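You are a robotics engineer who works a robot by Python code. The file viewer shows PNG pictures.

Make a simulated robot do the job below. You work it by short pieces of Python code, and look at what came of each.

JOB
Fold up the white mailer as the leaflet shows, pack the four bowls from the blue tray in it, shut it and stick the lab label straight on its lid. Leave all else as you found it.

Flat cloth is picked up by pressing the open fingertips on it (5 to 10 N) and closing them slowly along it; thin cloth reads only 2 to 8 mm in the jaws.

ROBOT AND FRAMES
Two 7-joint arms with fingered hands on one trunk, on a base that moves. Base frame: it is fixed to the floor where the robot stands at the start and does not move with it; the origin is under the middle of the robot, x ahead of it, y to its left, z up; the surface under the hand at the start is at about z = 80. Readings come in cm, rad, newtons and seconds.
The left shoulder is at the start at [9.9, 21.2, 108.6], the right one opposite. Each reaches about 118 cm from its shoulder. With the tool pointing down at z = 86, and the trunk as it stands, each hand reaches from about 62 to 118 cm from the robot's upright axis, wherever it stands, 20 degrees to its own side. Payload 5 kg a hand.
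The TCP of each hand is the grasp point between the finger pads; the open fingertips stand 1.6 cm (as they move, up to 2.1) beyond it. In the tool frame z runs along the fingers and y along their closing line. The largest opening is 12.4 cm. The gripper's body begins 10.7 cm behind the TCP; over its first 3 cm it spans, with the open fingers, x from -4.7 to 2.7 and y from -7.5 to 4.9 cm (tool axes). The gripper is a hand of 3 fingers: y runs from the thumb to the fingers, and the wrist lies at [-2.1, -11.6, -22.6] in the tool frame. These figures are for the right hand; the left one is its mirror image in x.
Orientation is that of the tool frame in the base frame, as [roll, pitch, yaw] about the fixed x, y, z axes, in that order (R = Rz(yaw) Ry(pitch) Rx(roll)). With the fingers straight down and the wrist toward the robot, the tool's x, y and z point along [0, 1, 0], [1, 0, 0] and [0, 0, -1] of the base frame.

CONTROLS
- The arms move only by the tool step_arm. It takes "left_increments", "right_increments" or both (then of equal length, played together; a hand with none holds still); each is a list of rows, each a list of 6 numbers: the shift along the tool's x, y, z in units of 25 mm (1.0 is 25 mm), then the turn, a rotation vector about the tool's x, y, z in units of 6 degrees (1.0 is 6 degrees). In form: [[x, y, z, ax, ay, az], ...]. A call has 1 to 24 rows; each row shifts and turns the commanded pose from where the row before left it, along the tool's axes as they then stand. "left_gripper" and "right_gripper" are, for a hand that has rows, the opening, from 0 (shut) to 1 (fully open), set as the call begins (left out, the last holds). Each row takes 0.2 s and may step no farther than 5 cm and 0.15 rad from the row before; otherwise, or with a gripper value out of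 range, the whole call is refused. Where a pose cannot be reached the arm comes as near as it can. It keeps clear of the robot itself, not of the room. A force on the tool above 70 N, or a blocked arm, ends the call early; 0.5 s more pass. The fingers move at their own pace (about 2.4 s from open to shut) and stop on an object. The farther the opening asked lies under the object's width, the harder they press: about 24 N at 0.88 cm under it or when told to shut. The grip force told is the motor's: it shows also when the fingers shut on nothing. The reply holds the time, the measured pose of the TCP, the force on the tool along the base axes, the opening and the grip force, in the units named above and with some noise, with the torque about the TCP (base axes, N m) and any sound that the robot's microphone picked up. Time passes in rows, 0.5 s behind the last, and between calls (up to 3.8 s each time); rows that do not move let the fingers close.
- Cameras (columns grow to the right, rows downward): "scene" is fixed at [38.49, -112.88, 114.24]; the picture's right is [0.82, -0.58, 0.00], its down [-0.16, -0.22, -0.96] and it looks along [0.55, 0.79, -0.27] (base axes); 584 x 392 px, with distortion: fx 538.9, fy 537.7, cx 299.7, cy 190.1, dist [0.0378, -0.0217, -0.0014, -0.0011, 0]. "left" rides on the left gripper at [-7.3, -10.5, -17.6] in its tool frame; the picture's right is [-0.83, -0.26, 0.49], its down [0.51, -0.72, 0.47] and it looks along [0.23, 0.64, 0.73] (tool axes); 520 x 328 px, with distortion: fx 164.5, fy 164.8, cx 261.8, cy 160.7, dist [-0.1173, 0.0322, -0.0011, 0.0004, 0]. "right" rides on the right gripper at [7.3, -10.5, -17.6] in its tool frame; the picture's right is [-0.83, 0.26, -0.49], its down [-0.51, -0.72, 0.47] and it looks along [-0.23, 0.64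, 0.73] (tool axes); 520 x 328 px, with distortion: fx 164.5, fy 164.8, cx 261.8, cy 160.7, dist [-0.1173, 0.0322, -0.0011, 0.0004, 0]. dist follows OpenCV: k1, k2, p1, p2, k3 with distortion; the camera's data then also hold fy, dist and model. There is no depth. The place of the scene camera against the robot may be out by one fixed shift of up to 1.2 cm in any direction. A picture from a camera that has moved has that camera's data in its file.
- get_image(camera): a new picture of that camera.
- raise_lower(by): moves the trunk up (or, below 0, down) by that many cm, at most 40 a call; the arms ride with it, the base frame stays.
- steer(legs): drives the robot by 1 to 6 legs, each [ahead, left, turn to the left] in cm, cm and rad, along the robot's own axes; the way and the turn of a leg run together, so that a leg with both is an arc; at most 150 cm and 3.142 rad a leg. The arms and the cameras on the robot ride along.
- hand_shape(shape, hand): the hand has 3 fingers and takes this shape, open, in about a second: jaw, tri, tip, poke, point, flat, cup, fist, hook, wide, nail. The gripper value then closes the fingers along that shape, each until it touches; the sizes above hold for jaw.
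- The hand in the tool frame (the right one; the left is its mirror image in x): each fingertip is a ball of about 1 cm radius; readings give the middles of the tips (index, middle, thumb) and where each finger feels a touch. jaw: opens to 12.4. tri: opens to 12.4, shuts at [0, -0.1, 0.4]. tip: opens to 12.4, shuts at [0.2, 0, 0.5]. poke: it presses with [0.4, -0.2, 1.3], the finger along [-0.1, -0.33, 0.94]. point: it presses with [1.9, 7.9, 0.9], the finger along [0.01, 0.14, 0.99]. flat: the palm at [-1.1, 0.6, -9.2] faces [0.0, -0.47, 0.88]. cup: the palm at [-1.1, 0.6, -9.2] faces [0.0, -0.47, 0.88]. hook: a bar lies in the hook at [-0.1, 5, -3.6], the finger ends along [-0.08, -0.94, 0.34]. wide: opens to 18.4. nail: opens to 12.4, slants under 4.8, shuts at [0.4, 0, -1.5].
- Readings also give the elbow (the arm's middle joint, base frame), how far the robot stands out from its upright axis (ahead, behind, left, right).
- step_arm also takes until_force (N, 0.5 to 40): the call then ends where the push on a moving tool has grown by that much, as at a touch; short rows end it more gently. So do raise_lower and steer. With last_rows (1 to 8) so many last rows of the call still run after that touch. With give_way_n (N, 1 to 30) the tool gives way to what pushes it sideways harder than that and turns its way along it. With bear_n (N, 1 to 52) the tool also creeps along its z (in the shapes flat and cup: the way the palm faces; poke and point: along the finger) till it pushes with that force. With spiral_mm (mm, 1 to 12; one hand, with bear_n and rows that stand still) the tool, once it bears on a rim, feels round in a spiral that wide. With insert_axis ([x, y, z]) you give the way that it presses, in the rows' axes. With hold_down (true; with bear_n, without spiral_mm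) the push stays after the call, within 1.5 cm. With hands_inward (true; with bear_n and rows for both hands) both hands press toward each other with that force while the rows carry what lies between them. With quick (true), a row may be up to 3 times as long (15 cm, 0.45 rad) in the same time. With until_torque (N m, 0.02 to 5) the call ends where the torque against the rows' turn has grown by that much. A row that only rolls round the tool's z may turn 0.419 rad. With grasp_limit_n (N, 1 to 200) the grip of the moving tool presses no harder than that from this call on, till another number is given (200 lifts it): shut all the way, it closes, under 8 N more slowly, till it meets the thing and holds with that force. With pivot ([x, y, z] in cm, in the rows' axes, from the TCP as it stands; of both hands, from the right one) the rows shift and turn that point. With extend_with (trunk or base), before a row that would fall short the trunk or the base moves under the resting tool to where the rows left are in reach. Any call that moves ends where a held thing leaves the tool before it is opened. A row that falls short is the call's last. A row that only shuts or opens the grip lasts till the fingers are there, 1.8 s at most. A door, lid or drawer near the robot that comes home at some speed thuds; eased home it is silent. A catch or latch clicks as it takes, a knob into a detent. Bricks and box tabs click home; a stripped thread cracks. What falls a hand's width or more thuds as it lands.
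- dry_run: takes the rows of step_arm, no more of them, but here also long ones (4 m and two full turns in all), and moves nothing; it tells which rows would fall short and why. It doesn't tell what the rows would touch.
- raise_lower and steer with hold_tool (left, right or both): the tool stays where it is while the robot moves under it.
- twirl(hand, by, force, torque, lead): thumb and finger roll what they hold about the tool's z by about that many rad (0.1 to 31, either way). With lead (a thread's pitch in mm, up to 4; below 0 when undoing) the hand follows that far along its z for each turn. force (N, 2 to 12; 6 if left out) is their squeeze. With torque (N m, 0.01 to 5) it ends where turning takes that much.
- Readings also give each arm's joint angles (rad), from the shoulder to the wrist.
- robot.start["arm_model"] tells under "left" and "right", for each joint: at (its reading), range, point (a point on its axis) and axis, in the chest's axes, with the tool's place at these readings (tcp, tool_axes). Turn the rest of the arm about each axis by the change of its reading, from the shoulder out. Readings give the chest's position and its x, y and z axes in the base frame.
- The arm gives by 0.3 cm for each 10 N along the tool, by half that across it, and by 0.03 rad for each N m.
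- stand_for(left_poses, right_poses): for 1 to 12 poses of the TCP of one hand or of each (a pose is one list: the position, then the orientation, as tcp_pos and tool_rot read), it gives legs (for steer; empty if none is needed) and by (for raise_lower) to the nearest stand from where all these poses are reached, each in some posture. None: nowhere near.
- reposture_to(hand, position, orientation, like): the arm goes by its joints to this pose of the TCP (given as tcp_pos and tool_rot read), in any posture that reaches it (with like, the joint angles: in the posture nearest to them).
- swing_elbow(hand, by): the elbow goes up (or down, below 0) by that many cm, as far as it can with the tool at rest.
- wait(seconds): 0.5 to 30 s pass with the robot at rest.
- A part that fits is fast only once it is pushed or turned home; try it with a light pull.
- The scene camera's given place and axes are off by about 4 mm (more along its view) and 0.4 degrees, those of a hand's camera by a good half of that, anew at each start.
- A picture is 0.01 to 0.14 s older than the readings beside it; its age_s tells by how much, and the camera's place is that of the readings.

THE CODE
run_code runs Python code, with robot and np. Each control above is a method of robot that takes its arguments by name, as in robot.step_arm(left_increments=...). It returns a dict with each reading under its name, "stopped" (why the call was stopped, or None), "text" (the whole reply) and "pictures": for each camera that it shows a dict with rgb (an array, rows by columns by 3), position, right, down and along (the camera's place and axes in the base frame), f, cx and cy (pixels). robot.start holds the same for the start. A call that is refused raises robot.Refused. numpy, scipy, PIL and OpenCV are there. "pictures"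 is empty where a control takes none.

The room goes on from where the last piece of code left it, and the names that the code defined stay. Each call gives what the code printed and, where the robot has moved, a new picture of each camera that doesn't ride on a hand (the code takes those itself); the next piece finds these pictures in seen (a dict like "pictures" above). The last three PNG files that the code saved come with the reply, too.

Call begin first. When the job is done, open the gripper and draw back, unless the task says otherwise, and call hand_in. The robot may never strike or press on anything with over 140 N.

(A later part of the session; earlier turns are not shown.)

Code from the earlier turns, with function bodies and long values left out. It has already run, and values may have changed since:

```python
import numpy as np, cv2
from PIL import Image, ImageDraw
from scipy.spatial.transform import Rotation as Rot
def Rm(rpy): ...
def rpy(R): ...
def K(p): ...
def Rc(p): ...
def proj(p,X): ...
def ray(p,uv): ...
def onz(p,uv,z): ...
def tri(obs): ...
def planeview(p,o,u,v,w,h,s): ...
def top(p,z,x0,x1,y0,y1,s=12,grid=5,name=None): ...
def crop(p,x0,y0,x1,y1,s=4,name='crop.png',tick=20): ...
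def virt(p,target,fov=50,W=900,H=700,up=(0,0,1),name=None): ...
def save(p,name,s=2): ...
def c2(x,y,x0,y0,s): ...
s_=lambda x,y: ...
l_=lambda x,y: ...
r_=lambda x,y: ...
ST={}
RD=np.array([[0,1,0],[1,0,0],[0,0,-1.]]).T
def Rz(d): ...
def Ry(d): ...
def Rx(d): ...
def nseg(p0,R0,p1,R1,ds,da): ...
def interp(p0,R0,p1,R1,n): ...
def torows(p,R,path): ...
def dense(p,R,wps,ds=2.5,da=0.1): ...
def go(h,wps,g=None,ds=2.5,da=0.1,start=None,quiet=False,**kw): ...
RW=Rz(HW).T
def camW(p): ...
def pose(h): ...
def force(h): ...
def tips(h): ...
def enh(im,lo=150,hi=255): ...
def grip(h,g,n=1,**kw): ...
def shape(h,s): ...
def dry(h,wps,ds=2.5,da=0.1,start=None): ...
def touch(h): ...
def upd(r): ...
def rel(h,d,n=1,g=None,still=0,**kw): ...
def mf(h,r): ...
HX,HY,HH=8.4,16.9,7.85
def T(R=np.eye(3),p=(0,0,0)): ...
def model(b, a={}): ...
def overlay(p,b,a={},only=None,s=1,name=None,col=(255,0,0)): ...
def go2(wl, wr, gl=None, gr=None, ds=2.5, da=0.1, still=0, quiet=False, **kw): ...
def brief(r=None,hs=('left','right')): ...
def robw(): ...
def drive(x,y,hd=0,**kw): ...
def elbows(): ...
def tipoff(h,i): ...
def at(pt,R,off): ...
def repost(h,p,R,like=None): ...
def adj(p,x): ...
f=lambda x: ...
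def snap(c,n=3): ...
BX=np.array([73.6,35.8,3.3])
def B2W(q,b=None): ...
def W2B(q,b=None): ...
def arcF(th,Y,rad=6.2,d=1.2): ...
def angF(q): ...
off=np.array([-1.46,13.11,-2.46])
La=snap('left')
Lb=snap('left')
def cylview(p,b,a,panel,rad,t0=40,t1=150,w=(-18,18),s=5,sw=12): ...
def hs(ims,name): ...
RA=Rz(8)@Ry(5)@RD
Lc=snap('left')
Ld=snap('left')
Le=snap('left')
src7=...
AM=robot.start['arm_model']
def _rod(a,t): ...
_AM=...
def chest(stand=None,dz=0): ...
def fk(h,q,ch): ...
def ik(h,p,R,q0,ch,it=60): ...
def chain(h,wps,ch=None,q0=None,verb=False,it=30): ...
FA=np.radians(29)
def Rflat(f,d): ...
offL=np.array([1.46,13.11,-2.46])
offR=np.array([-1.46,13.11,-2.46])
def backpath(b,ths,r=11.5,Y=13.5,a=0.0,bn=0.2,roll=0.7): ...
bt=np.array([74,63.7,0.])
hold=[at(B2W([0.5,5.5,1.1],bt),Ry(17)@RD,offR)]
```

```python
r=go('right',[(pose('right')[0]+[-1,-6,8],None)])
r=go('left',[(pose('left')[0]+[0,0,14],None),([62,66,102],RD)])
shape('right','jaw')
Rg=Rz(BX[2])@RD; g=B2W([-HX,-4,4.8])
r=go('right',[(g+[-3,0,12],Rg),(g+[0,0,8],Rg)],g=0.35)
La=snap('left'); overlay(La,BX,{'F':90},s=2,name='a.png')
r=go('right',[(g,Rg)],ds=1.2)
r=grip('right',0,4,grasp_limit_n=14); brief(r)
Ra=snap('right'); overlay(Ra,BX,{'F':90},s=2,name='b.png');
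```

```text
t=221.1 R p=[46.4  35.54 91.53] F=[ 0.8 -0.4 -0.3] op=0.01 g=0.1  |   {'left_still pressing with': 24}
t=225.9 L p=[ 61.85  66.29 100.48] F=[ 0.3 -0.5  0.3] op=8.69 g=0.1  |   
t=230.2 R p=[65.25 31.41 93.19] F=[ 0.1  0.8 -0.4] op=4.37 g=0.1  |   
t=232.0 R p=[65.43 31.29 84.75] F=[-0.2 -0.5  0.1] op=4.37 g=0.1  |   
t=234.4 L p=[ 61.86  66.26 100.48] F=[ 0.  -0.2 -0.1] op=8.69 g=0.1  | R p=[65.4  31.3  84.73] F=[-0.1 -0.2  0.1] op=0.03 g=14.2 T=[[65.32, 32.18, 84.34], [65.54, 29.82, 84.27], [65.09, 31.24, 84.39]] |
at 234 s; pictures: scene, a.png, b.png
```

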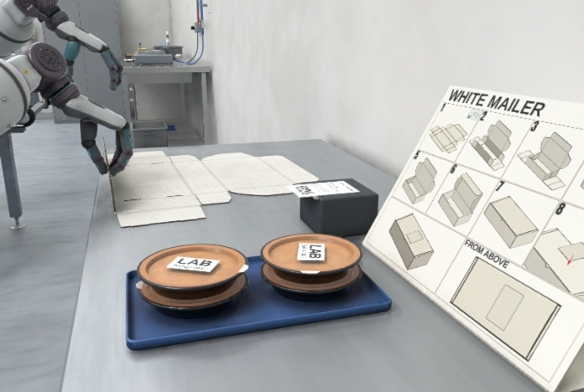

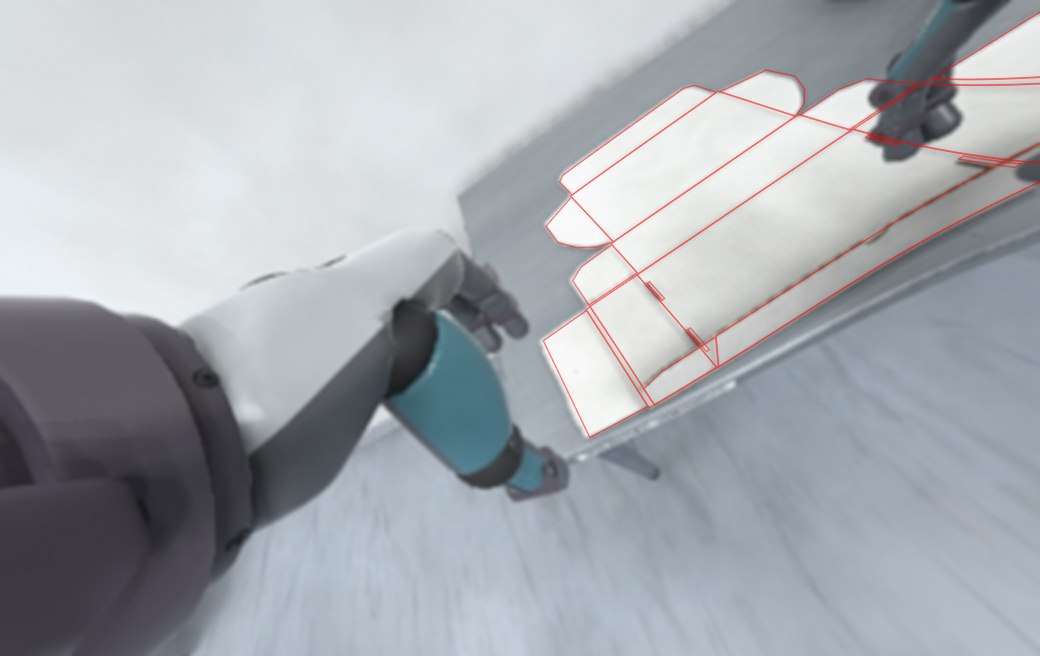

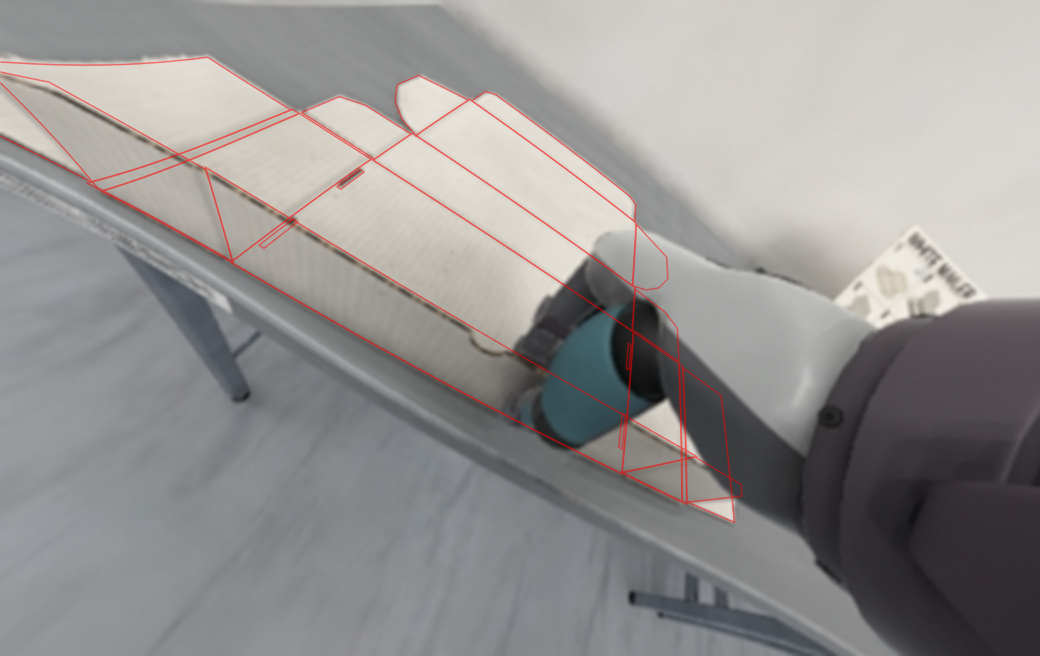

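```python
p,R=pose('right')
r=go('right',[(p+[1,0,0.1],RD)],ds=0.5,da=0.02)
x,y,h=robw(); drive(x,y+27.5,h)
r=grip('right',0.35,3)
r=go('right',[(pose('right')[0]+[0,0,13],None)])
Ra=snap('right'); La=snap('left')
top(Ra,80.2,55,120,35,105,13,5,'a.png');top(La,80.2,55,120,35,105,13,5,'b.png');
```

```text
t=235.4 R p=[66.46 31.27 84.84] F=[ 0.6 -0.5 -0.2] op=0.02 g=14.3 T=[[66.33, 32.11, 84.41], [66.39, 29.67, 84.22], [66.02, 31.3, 84.55]] |   
robot [-22.21  63.51   0.33]
t=238.5 L p=[ 61.75  93.98 100.5 ] F=[ 0.3 -0.4 -0.5] op=8.69 g=0.0  | R p=[66.42 59.02 84.93] F=[ 0.3 -0.1  0.3] op=0.02 g=15.1 T=[[66.66, 59.96, 84.41], [65.92, 57.67, 84.55], [66.04, 58.88, 84.65]] |   
t=242.5 R p=[66.38 59.04 97.99] F=[-0.5 -0.4  0. ] op=4.23 g=0.2  |
at 242 s; pictures: scene, a.png, b.png
```

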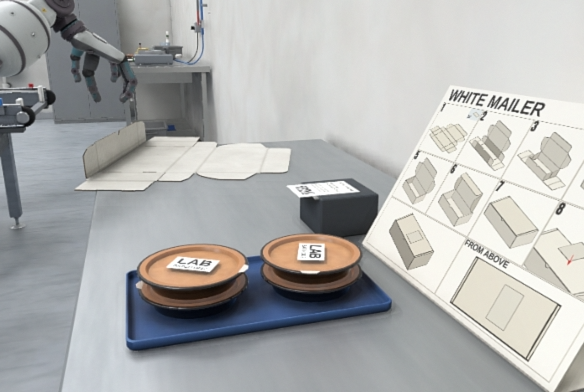

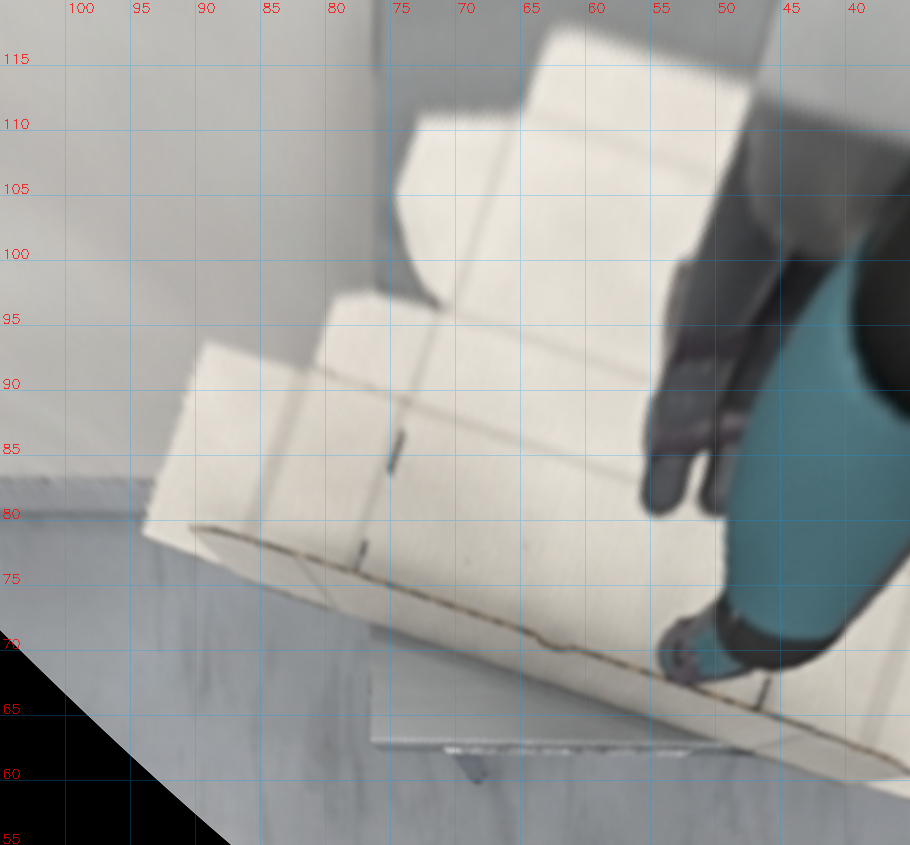

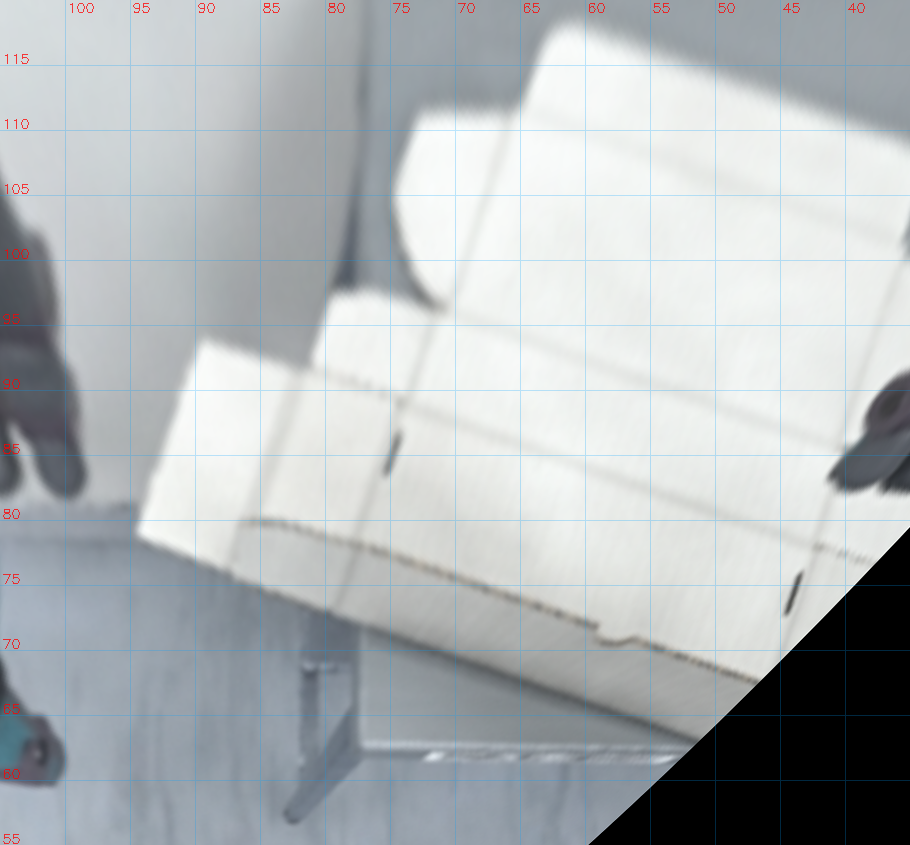

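```python
BX=np.array([75.5,60.7,-19.4])
def wallgrip(b,Y,z=4.8,dyaw=0): return (B2W([-HX,Y,z],b),Rz(b[2]+dyaw)@RD)
drive(-8,63.5,0)
up=lambda w,dz:(w[0]+[0,0,dz],w[1])
wl,wr=wallgrip(BX,13),wallgrip(BX,-13)
bt=np.array([76.5,62,15.])
seq=[BX+(bt-BX)*i/4 for i in range(1,5)]
print(chain('left',[wl]+[wallgrip(b,13) for b in seq]),chain('right',[wr]+[wallgrip(b,-13) for b in seq]))
r=go2([up(wl,12),up(wl,7)],[up(wr,12),up(wr,7)],gl=0.35,gr=0.35)
La=snap('left'); overlay(La,BX,{'F':90},s=2,name='a.png');Ra=snap('right'); overlay(Ra,BX,{'F':90},s=2,name='b.png');
```

```text
robot [-7.72 63.7   0.38]
t=244.4 L p=[ 75.87  94.03 100.52] F=[-0.2 -0.3  0.3] op=8.69 g=0.1  | R p=[80.27 59.03 98.03] F=[-0.1  0.3  0.9] op=4.23 g=0.0  |   
(np.float64(0.0), np.float64(0.44)) (np.float64(0.0), np.float64(0.41))
t=246.9 L p=[71.83 75.65 91.89] F=[ 0.8 -0.6 -0.1] op=4.39 g=0.0  | R p=[63.25 51.22 91.75] F=[-0.3  0.1  0. ] op=4.23 g=0.1  |
at 247 s; pictures: scene, a.png, b.png
```

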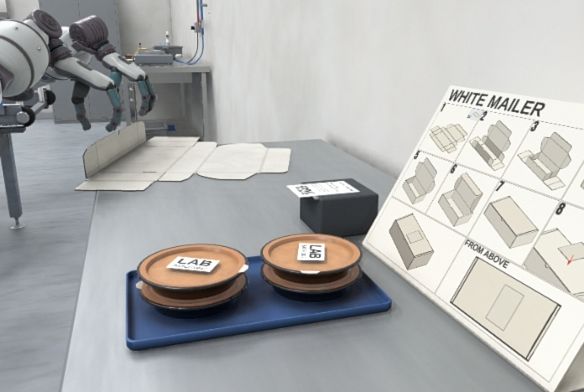

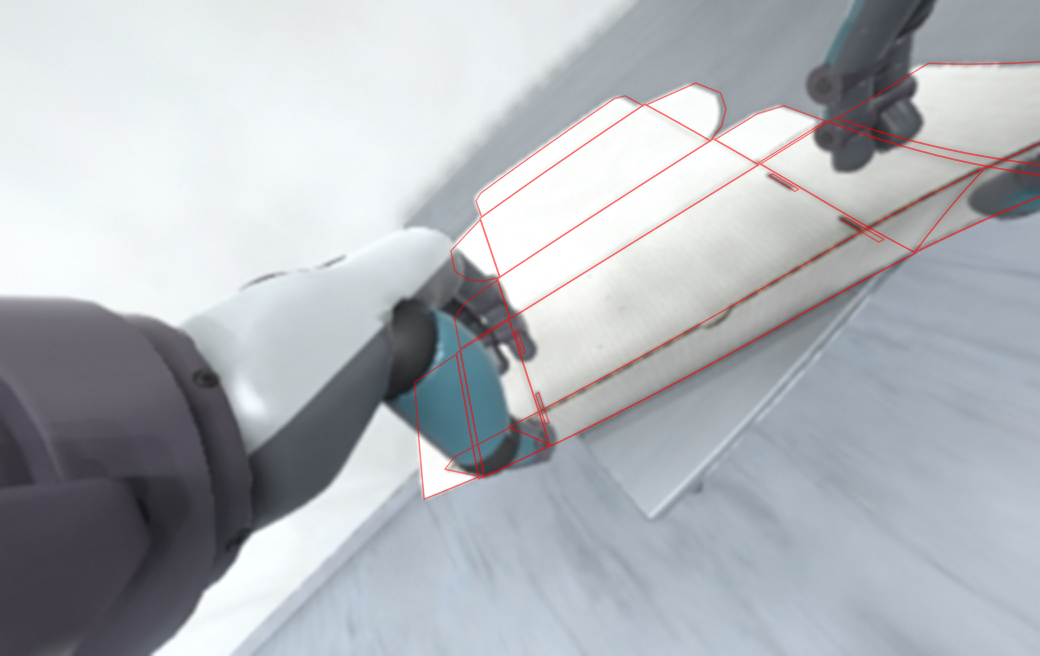

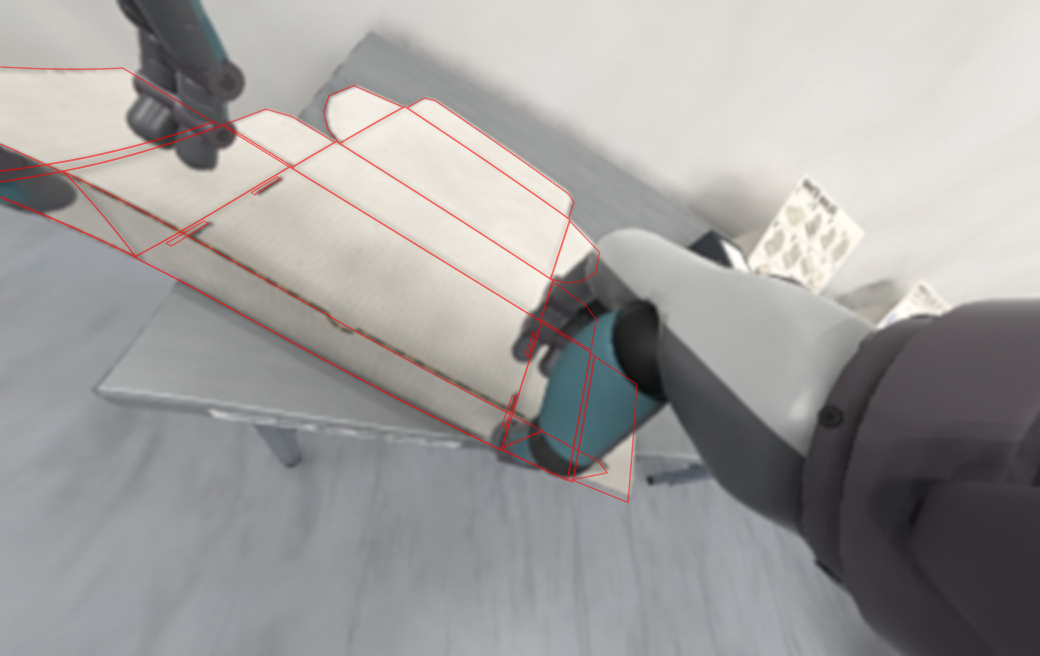

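```python
def grip2(gl,gr,n=3,**kw):
    return upd(robot.step_arm(left_increments=[[0]*6]*n,right_increments=[[0]*6]*n,left_gripper=gl,right_gripper=gr,**kw))
r=go2([wl],[wr],ds=1.5)
r=grip2(0,0,4,grasp_limit_n=14); brief(r)
r=go2([wallgrip(b,13) for b in seq],[wallgrip(b,-13) for b in seq],ds=1,da=0.04,still=2)
r=grip2(.35,.35,3)
r=go2([up(wallgrip(bt,13),12)],[up(wallgrip(bt,-13),12)])
BX=bt.copy()
Ra=snap('right'); La=snap('left')
top(Ra,80.2,55,120,35,105,13,5,'a.png');overlay(La,BX,{'F':90},s=2,name='b.png');overlay(Ra,BX,{'F':90},s=2,name='c.png');
```

```text
t=248.4 L p=[71.92 75.82 84.88] F=[0.8 0.9 0.4] op=4.39 g=0.0  | R p=[63.49 51.12 84.86] F=[-0.2 -0.5  0.4] op=4.23 g=0.1  |   
t=251.1 L p=[71.92 75.81 84.88] F=[-0.   0.1  0. ] op=0.02 g=14.5 T=[[71.54, 75.06, 84.4], [72.3, 77.27, 84.35], [71.61, 75.95, 84.56]] | R p=[63.5  51.13 84.86] F=[0.  0.1 0.1] op=0.01 g=14.0 T=[[63.75, 51.88, 84.33], [62.94, 49.74, 84.48], [63.22, 51.25, 84.52]] |   
t=255.1 L p=[65.16 72.31 84.99] F=[-0.4  2.1  0.4] op=0.03 g=14.4 T=[[65.27, 71.55, 84.55], [64.7, 73.69, 84.58], [64.8, 72.14, 84.72]] | R p=[71.73 47.14 84.97] F=[ 0.3 -2.2  0. ] op=0.01 g=14.2 T=[[71.56, 47.86, 84.56], [72.11, 45.67, 84.44], [71.49, 47.09, 84.62]] |   
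t=258.8 L p=[64.89 72.39 96.85] F=[-0.5 -0.1 -0.5] op=4.45 g=0.0  | R p=[71.67 47.44 96.99] F=[ 0.6 -0.   0.4] op=4.16 g=0.0  |
at 259 s; pictures: scene, a.png, b.png, c.png
```

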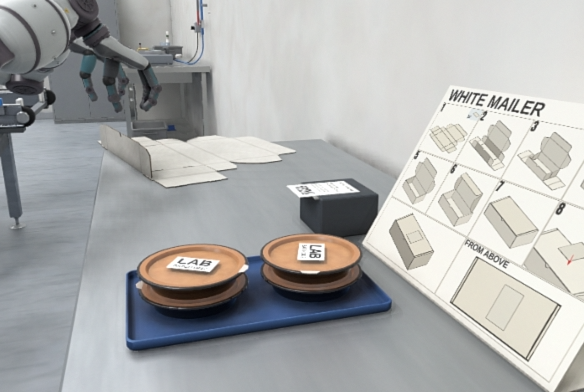

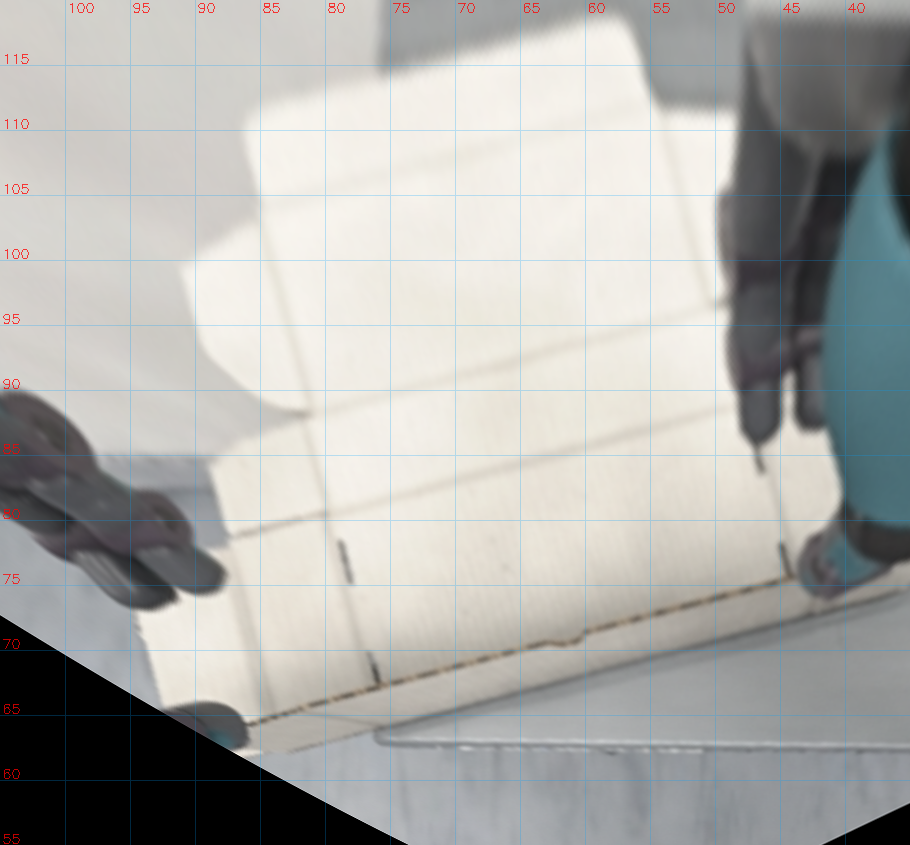

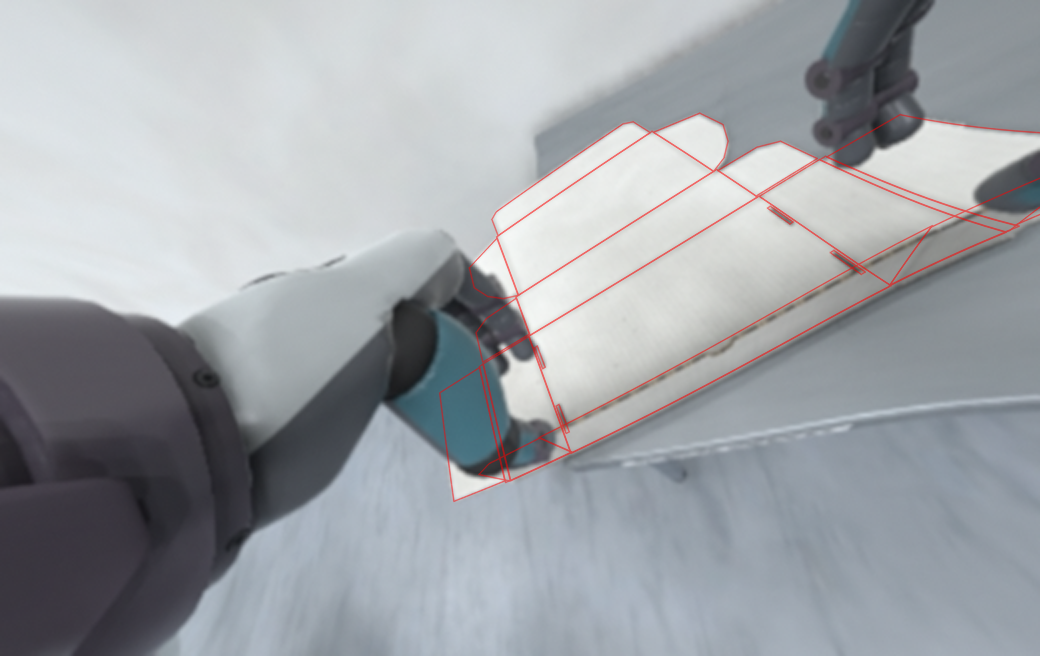

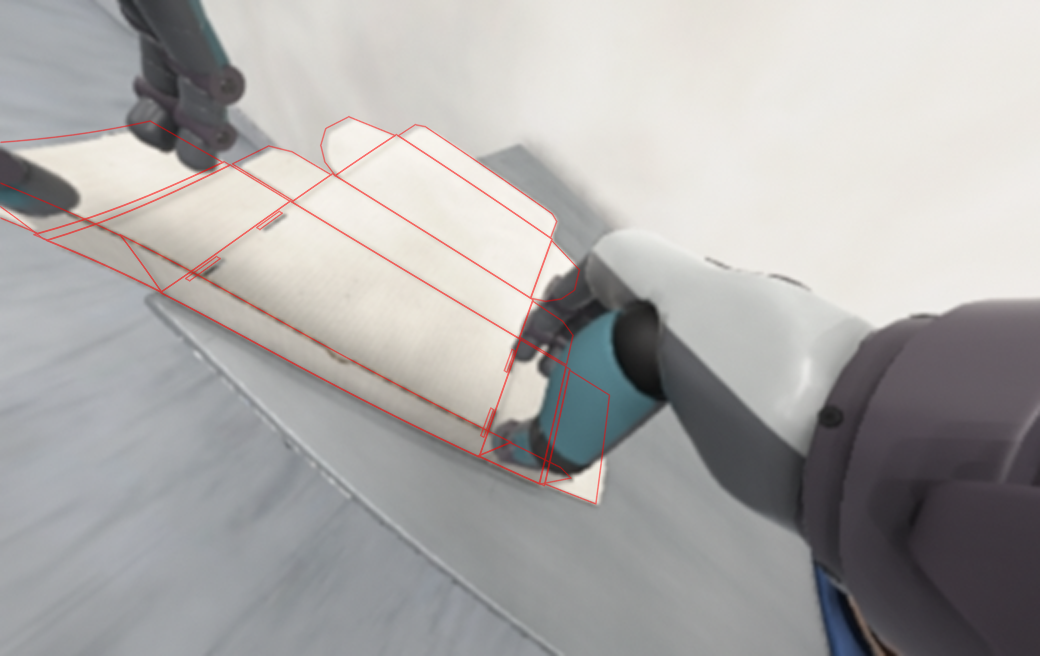

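```python
BX=np.array([76.5,61.7,14.8])
RH=Rz(BX[2])@Ry(17)@RD
hold=[at(B2W([0.5,5.5,1.1]),RH,offR)]
for st in [(-8,64,0),(0,64,0),(-4,75,0),(3,75,-5),(0,85,-10)]:
    ch=chest(st)
    print(st,chain('left',backpath(BX,range(-10,135,20)),ch),chain('right',hold,ch))
ch=chest((0,70,0))
chain('left',backpath(BX,range(-10,135,20)),ch,verb=True); chain('right',hold,ch,verb=True); elbows()
```

```text
(-8, 64, 0) (np.float64(178.2), np.float64(0.0)) (np.float64(0.0), np.float64(0.61))
(0, 64, 0) (np.float64(0.0), np.float64(0.43)) (np.float64(0.0), np.float64(0.47))
(-4, 75, 0) (np.float64(0.0), np.float64(0.5)) (np.float64(0.0), np.float64(0.5))
(3, 75, -5) (np.float64(0.0), np.float64(0.57)) (np.float64(0.0), np.float64(0.37))
(0, 85, -10) (np.float64(0.0), np.float64(0.58)) (np.float64(0.0), np.float64(0.48))
[ 1.27  0.34 -0.26  0.8   1.79 -1.38 -1.5 ] 0.0 0.63 elb [ 41. 106.  84.] wr [ 84. 111.  76.]
[ 1.3   0.34 -0.21  0.84  1.74 -1.37 -1.67] 0.0 0.64 elb [ 41. 106.  85.] wr [ 85. 111.  80.]
[ 1.29  0.36 -0.19  0.96  1.72 -1.34 -1.8 ] 0.0 0.67 elb [ 41. 107.  84.] wr [ 85. 111.  85.]
[ 1.25  0.38 -0.18  1.12  1.7  -1.29 -1.92] 0.0 0.71 elb [ 39. 108.  84.] wr [ 83. 110.  89.]
[ 1.19  0.41 -0.16  1.31  1.68 -1.24 -2.03] 0.0 0.77 elb [ 37. 110.  82.] wr [ 80. 109.  93.]
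[ 1.11  0.44 -0.14  1.49  1.64 -1.17 -2.16] 0.0 0.84 elb [ 34. 111.  80.] wr [ 76. 108.  95.]
[ 1.01  0.45 -0.11  1.65  1.61 -1.1  -2.31] 0.0 0.69 elb [ 30. 111.  78.] wr [ 71. 107.  95.]
[ 0.9   0.45 -0.08  1.79  1.58 -1.02 -2.51] 0.0 0.49 elb [ 26. 112.  76.] wr [ 66. 105.  94.]
[ 1.93  0.73 -1.52  2.09  1.08 -1.42  1.12] 0.0 0.43 elb [ 46.  20. 108.] wr [ 59.  62. 108.]
elbows [ 39.07 108.94 100.75] [ 34.17   9.72 106.11] J [1.712, 0.583, -0.983, 2.04, 0.686, -1.925, 1.278] [1.794, 0.827, -1.045, 1.878, 1.009, -1.388, 0.684]
at 259 s; pictures: none, as the robot has not moved
```

```python
r=go2([([66,90,100],RD)],[([60,48,102],RD)])
drive(0,72,0)
shape('left','flat'); shape('right','flat')
r=go('right',[up(hold[0],12),up(hold[0],1.5)])
r=rel('right',[0,0,-2.5],10,until_force=3); brief(r,('right',))
for i in range(5):
    r=rel('right',[0,0,-.3],1,still=3); print(pose('right')[0],mf('right',r),ST['right_fingertips'][:2],[W2B(q).round(1) for q in touch('right') if q])
    if mf('right',r)[2]>15: break
w0=backpath(BX,[-14],Y=38)[0]
d=dry('left',[up(w0,20),w0,backpath(BX,[-14])[0]]+backpath(BX,range(0,131,26)))
```

```text
t=261.4 L p=[65.9  90.04 99.94] F=[0.5 0.3 0.1] op=4.45 g=0.0  | R p=[ 59.87  47.84 102.18] F=[ 0.5  0.1 -0.1] op=4.16 g=0.0  |   
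robot [-0.32 72.01  0.38]
t=263.2 L p=[73.65 98.34 99.9 ] F=[ 0.6  0.3 -0.2] op=4.45 g=0.1  | R p=[ 67.55  56.25 102.15] F=[ 0.3 -0.4  0.1] op=4.16 g=0.1  |   
t=267.8 R p=[62.3  65.08 84.03] F=[-0.8  0.4  1.1] op=0.0 g=0.0  |   
t=270.1 R p=[62.27 65.09 82.54] F=[ 0.2 -0.   1.2] op=0.0 g=0.1 T=[None, [75.5, 66.99, 80.28], None] |  STOP:stopped in row 9 (right hand): the force on the tool changed by as much as was asked; the commanded pose now l 
[62.32 65.11 82.33] [-1.  -0.7  3.4] [[1.53, 11.87, -3.02], [-1.49, 13.05, -2.44]] [array([0.6, 5.4, 0.2])]
[62.43 65.03 82.07] [-2.6 -1.   6.2] [[1.53, 11.87, -3.02], [-1.47, 13.15, -2.44]] [array([0.6, 5.2, 0.2])]
[62.28 65.12 81.88] [-1.1 -0.9  8.2] [[1.53, 11.87, -3.02], [-1.47, 13.15, -2.44]] [array([0.4, 5.4, 0.1])]
[62.44 65.1  81.8 ] [-0.6 -0.4 10.8] [[1.53, 11.87, -3.02], [-1.51, 13.03, -2.48]] [array([0.5, 5.4, 0.2])]
[62.45 65.13 81.68] [-2.5 -1.3 14.4] [[1.53, 11.87, -3.02], [-1.47, 13.17, -2.4]] [array([0.6, 5.4, 0.1])]
left ['every row is in reach', 'left fingertips at the last pose, as now bent (base frame): [[94.5, 51.1, 86.8], [94.2, 49.4, 89.7], [95.7, 57.1, 84.0]]']
at 276 s; pictures: scene
```

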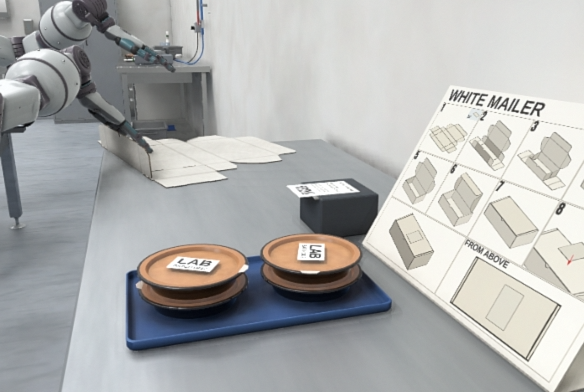

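```python
r=rel('right',[0,0,-.3],1,still=3); brief(r,('right',))
r=go('left',[up(w0,22),w0]); print([W2B(q).round(1) for q in tips('left')])
r=go('left',backpath(BX,[-14]),ds=1.5); print([W2B(q).round(1) for q in tips('left')])
def tb(h): return [W2B(q).round(1).tolist() for q in (touch(h) or []) if q]
for th in (0,10,20,35):
    r=go('left',backpath(BX,[th])*3,ds=1,quiet=True)
    print(th,W2B(tips('left')[1]),mf('left',r),tb('left'),mf('right',r),tb('right'))
La=snap('left'); save(La,'a.png'); Ra=snap('right'); overlay(Ra,BX,{'F':90,'B':35},s=2,name='b.png')
Sa=snap('scene'); overlay(virt(Sa,[80,60,90],fov=24),BX,{'F':90,'B':35},name='c.png');
```

```text
t=276.9 R p=[62.48 65.18 81.48] F=[-2.9 -1.3 16.1] op=0.0 g=0.0 T=[None, [75.8, 67.13, 80.2], [65.15, 69.85, 87.9]] |   
t=282.9 L p=[ 80.19 110.65  66.08] F=[ 0.8 -0.7 -1.4] op=11.88 g=0.1  |   
[array([16.3, 39.3, -3.9]), array([19.4, 38. , -4.2]), array([12.6, 44.9, -4.4])]
t=286.8 L p=[86.41 86.99 66.38] F=[-0.2 -0.6  0.9] op=11.88 g=0.0  |   
[array([16.3, 14.8, -3.7]), array([19.4, 13.4, -3.9]), array([12.6, 20.3, -4.1])]
0 [19.82 13.45 -1.45] [ 0.   0.3 -0.5] [[19.8, 19.0, 0.1]] [-1.7 -0.2 15.7] [[0.7, 5.5, 0.2]]
10 [19.97 13.42  0.39] [-0.4 -0.1 -3.3] [[19.7, 18.9, 2.3]] [-1.4 -0.5 15.9] [[0.6, 5.4, 0.2]]
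20 [19.87 13.5   2.89] [ 0.2  0.1 -4.5] [[16.6, 17.0, 2.8]] [-0.9  0.1 15.9] [[0.6, 5.5, 0.3]]
35 [18.63 13.44  5.81] [ 2.1  0.3 -5.3] [[14.9, 16.8, 5.6]] [-1.5 -0.5 16.6] [[0.7, 5.5, 0.2]]
at 294 s; pictures: scene, a.png, b.png, c.png
```

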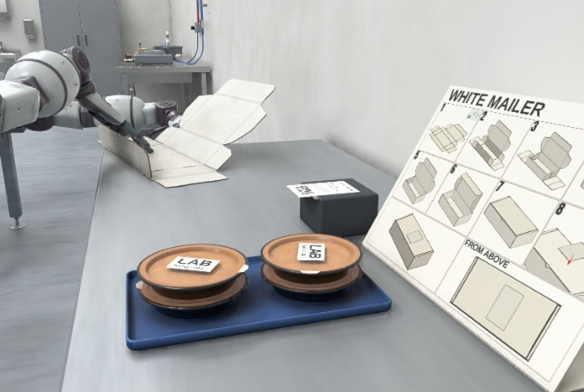

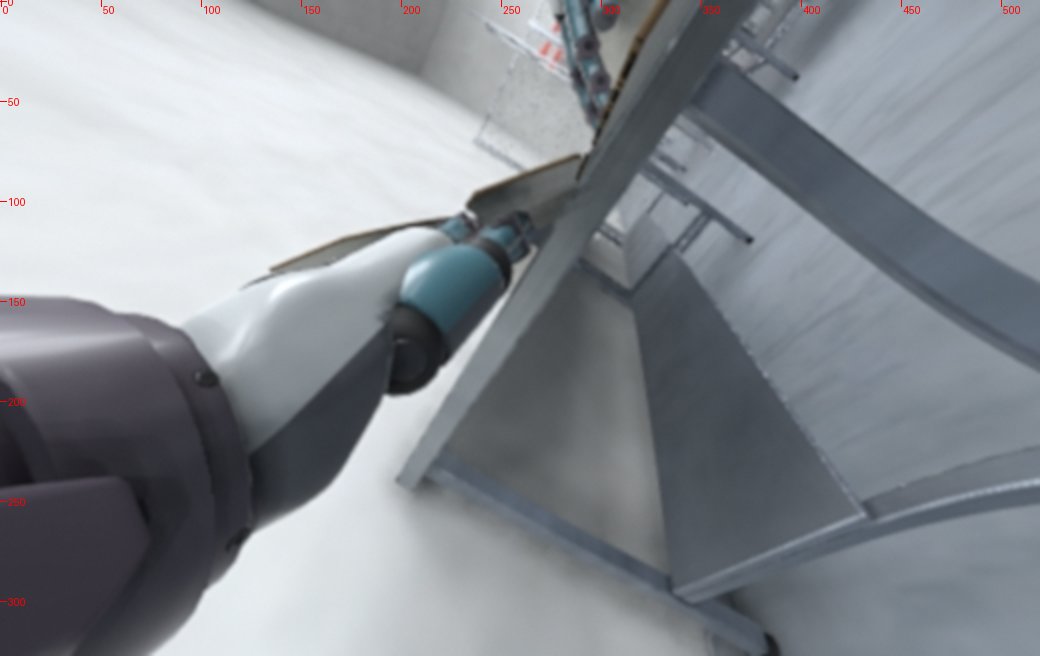

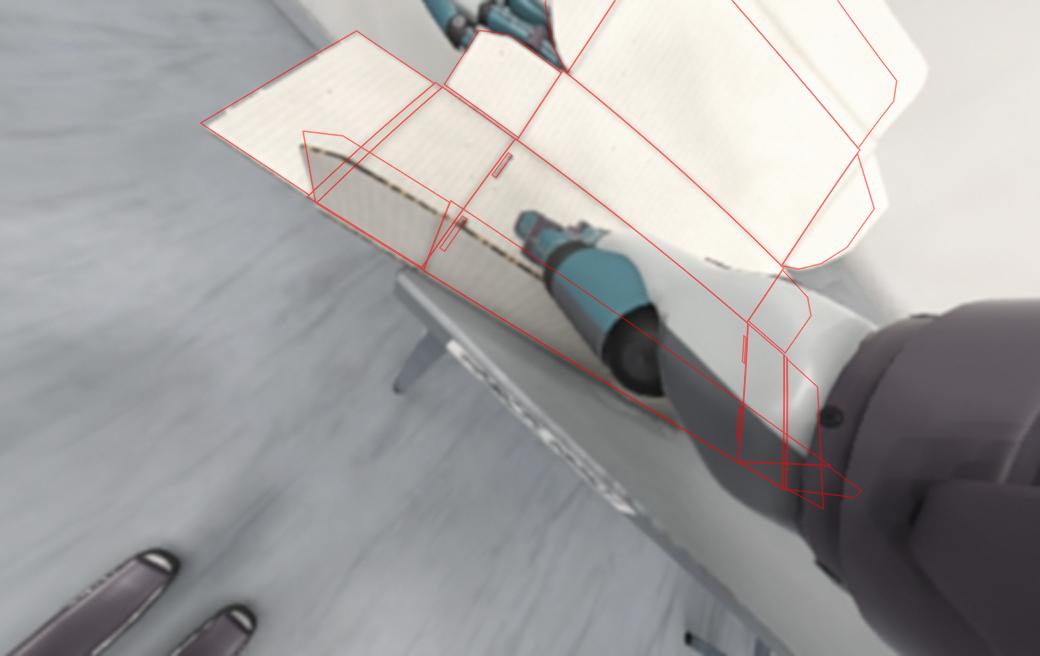

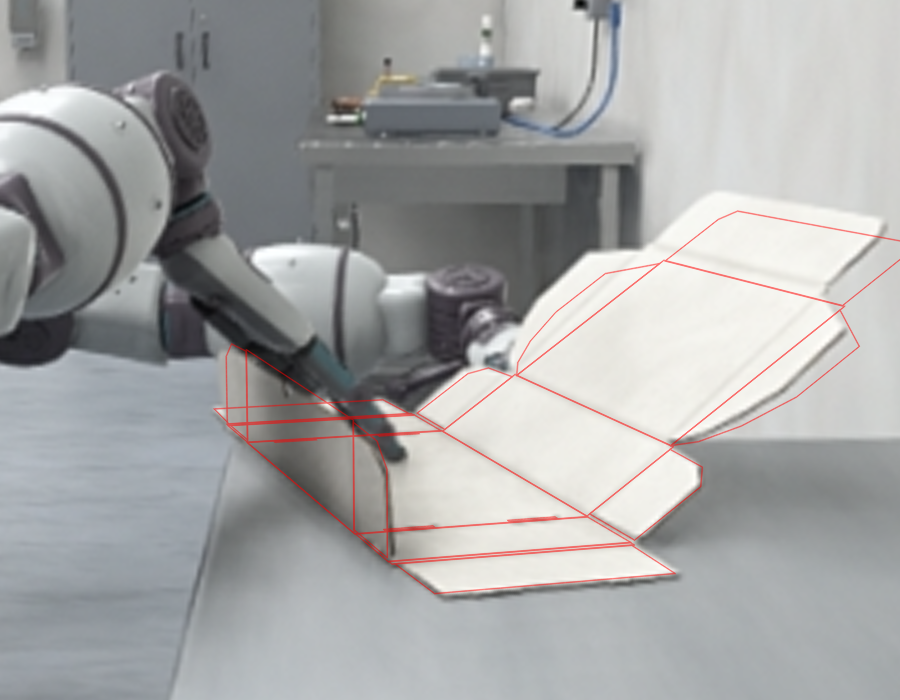

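```python
for th in (50,65,80,95,110):
    r=go('left',backpath(BX,[th-7,th,th,th]),ds=1,quiet=True)
    print(th,W2B(tips('left')[1]),mf('left',r),tb('left'),mf('right',r),tb('right'))
La=snap('left'); overlay(La,BX,{'F':90,'B':110},s=2,name='a.png'); Ra=snap('right'); overlay(Ra,BX,{'F':90,'B':110},s=2,name='b.png')
Sa=snap('scene'); overlay(virt(Sa,[76,60,94],fov=24),BX,{'F':90,'B':110},name='c.png');
```

```text
50 [16.78 13.49  7.88] [ 3.6  0.  -4.2] [[13.8, 16.9, 6.7]] [-2.2 -0.6 16.6] [[0.6, 5.5, 0.2]]
65 [14.23 13.74 10.16] [ 3.2  1.  -2.2] [[11.1, 17.2, 8.4], [9.6, 20.5, 4.4]] [-1.6 -0.5 16.1] [[0.7, 5.4, 0.3]]
80 [11.66 13.39 11.14] [ 3.2  1.7 -0.9] [[9.0, 16.9, 8.9], [8.2, 20.3, 5.0]] [-2.3 -0.9 16.3] [[0.7, 5.6, 0.2]]
95 [ 8.67 13.5  11.54] [ 4.8  1.1 -0.6] [[6.6, 17.2, 8.7], [6.5, 20.5, 4.8]] [-1.9 -0.9 16.4] [[0.6, 5.4, 0.2]]
110 [ 5.45 13.49 11.52] [6.5 2.4 0.8] [[4.4, 20.6, 4.7]] [-3.5 -1.1 17.2] [[0.6, 5.5, 0.2]]
at 302 s; pictures: scene, a.png, b.png, c.png
```

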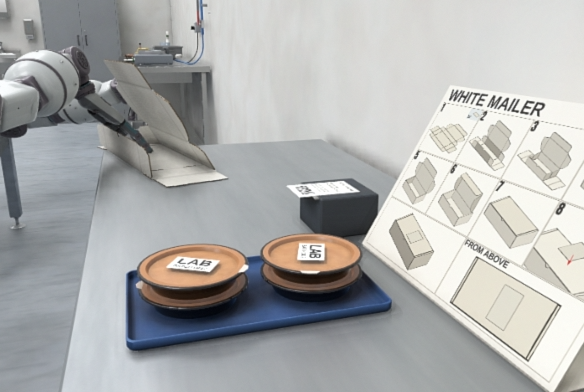

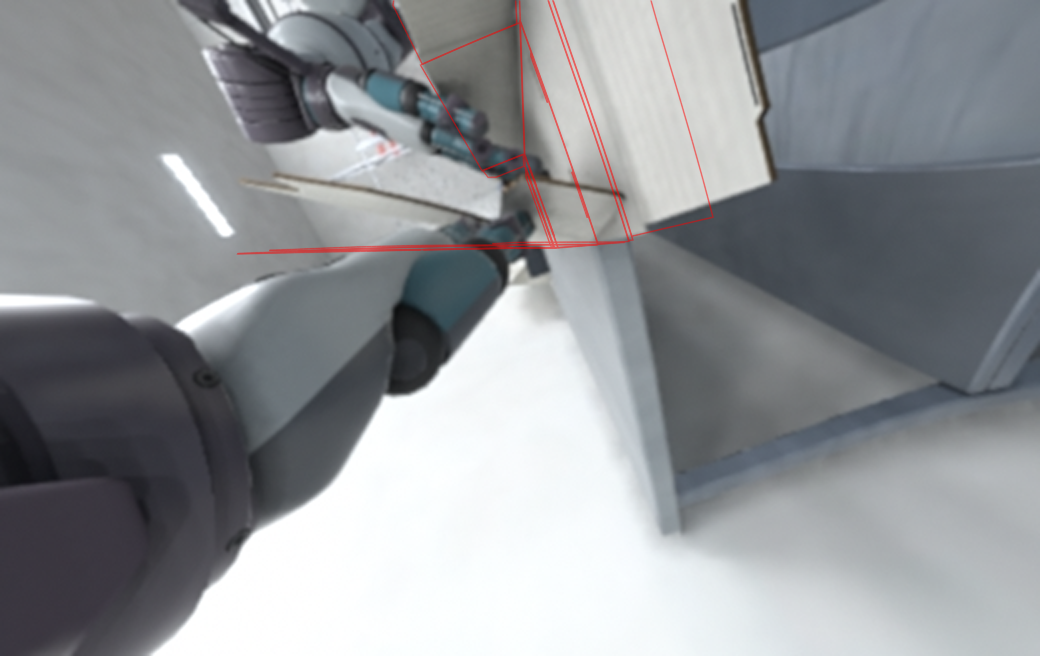

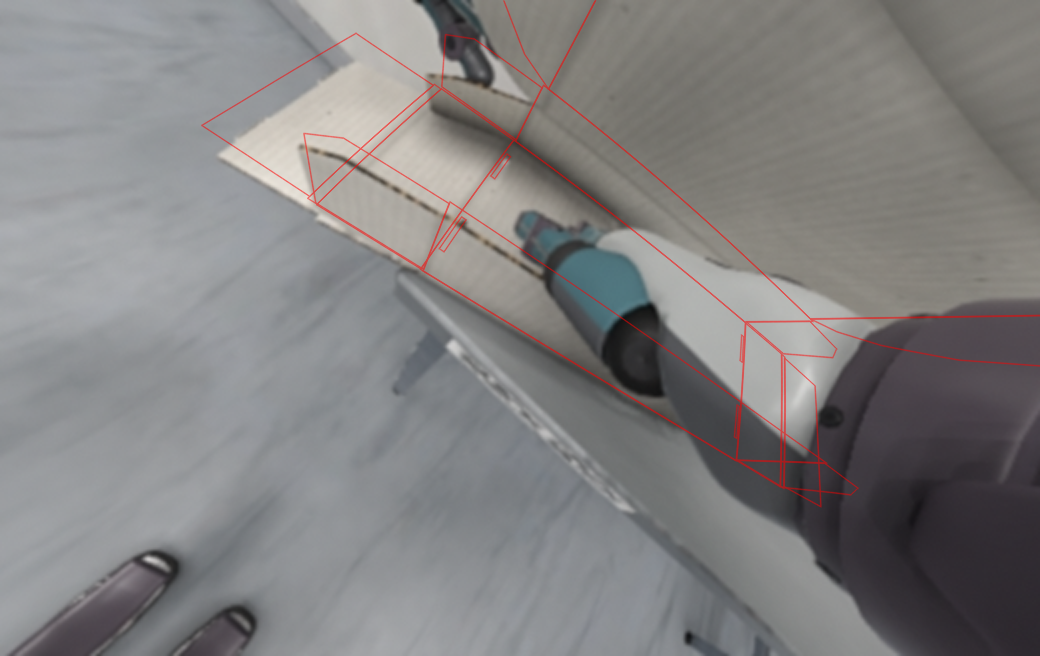

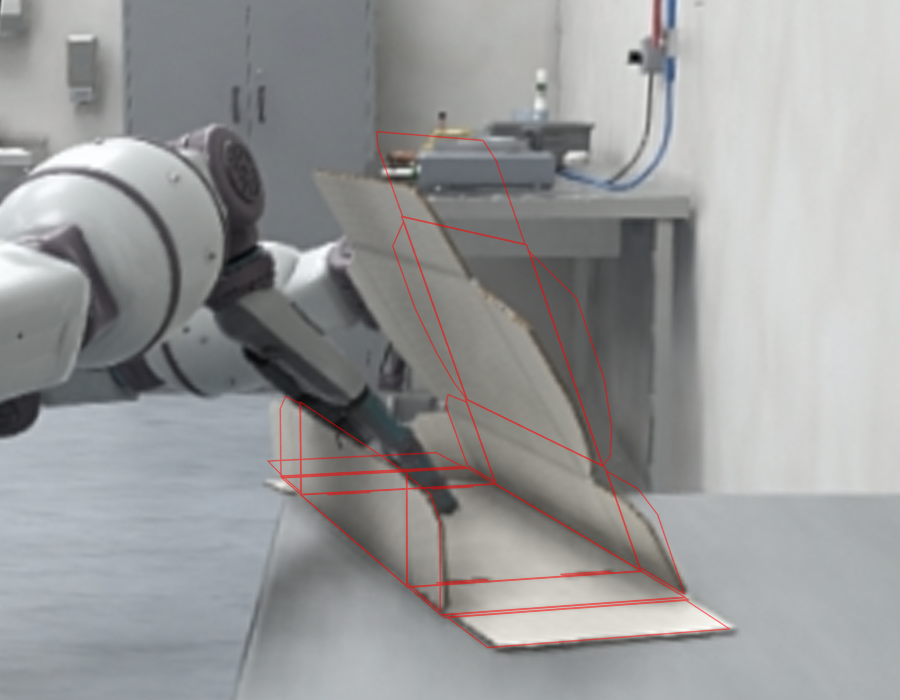

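```python
r=go('left',backpath(BX,[95,80])+backpath(BX,[66],bn=0.55),ds=1); print(tb('left'))
Ra=snap('right'); La=snap('left'); Sa=snap('scene')
overlay(La,BX,{'F':90,'B':80},s=2,name='a.png'); overlay(Ra,BX,{'F':90,'B':80},s=2,name='b.png')
overlay(virt(Sa,[76,60,94],fov=24),BX,{'F':90,'B':80},name='c.png');
```

```text
t=305.7 L p=[93.34 85.7  80.97] F=[ 0.7 -0.2 -0.1] op=11.94 g=0.1  |   
[]
at 306 s; pictures: scene, a.png, b.png, c.png
```

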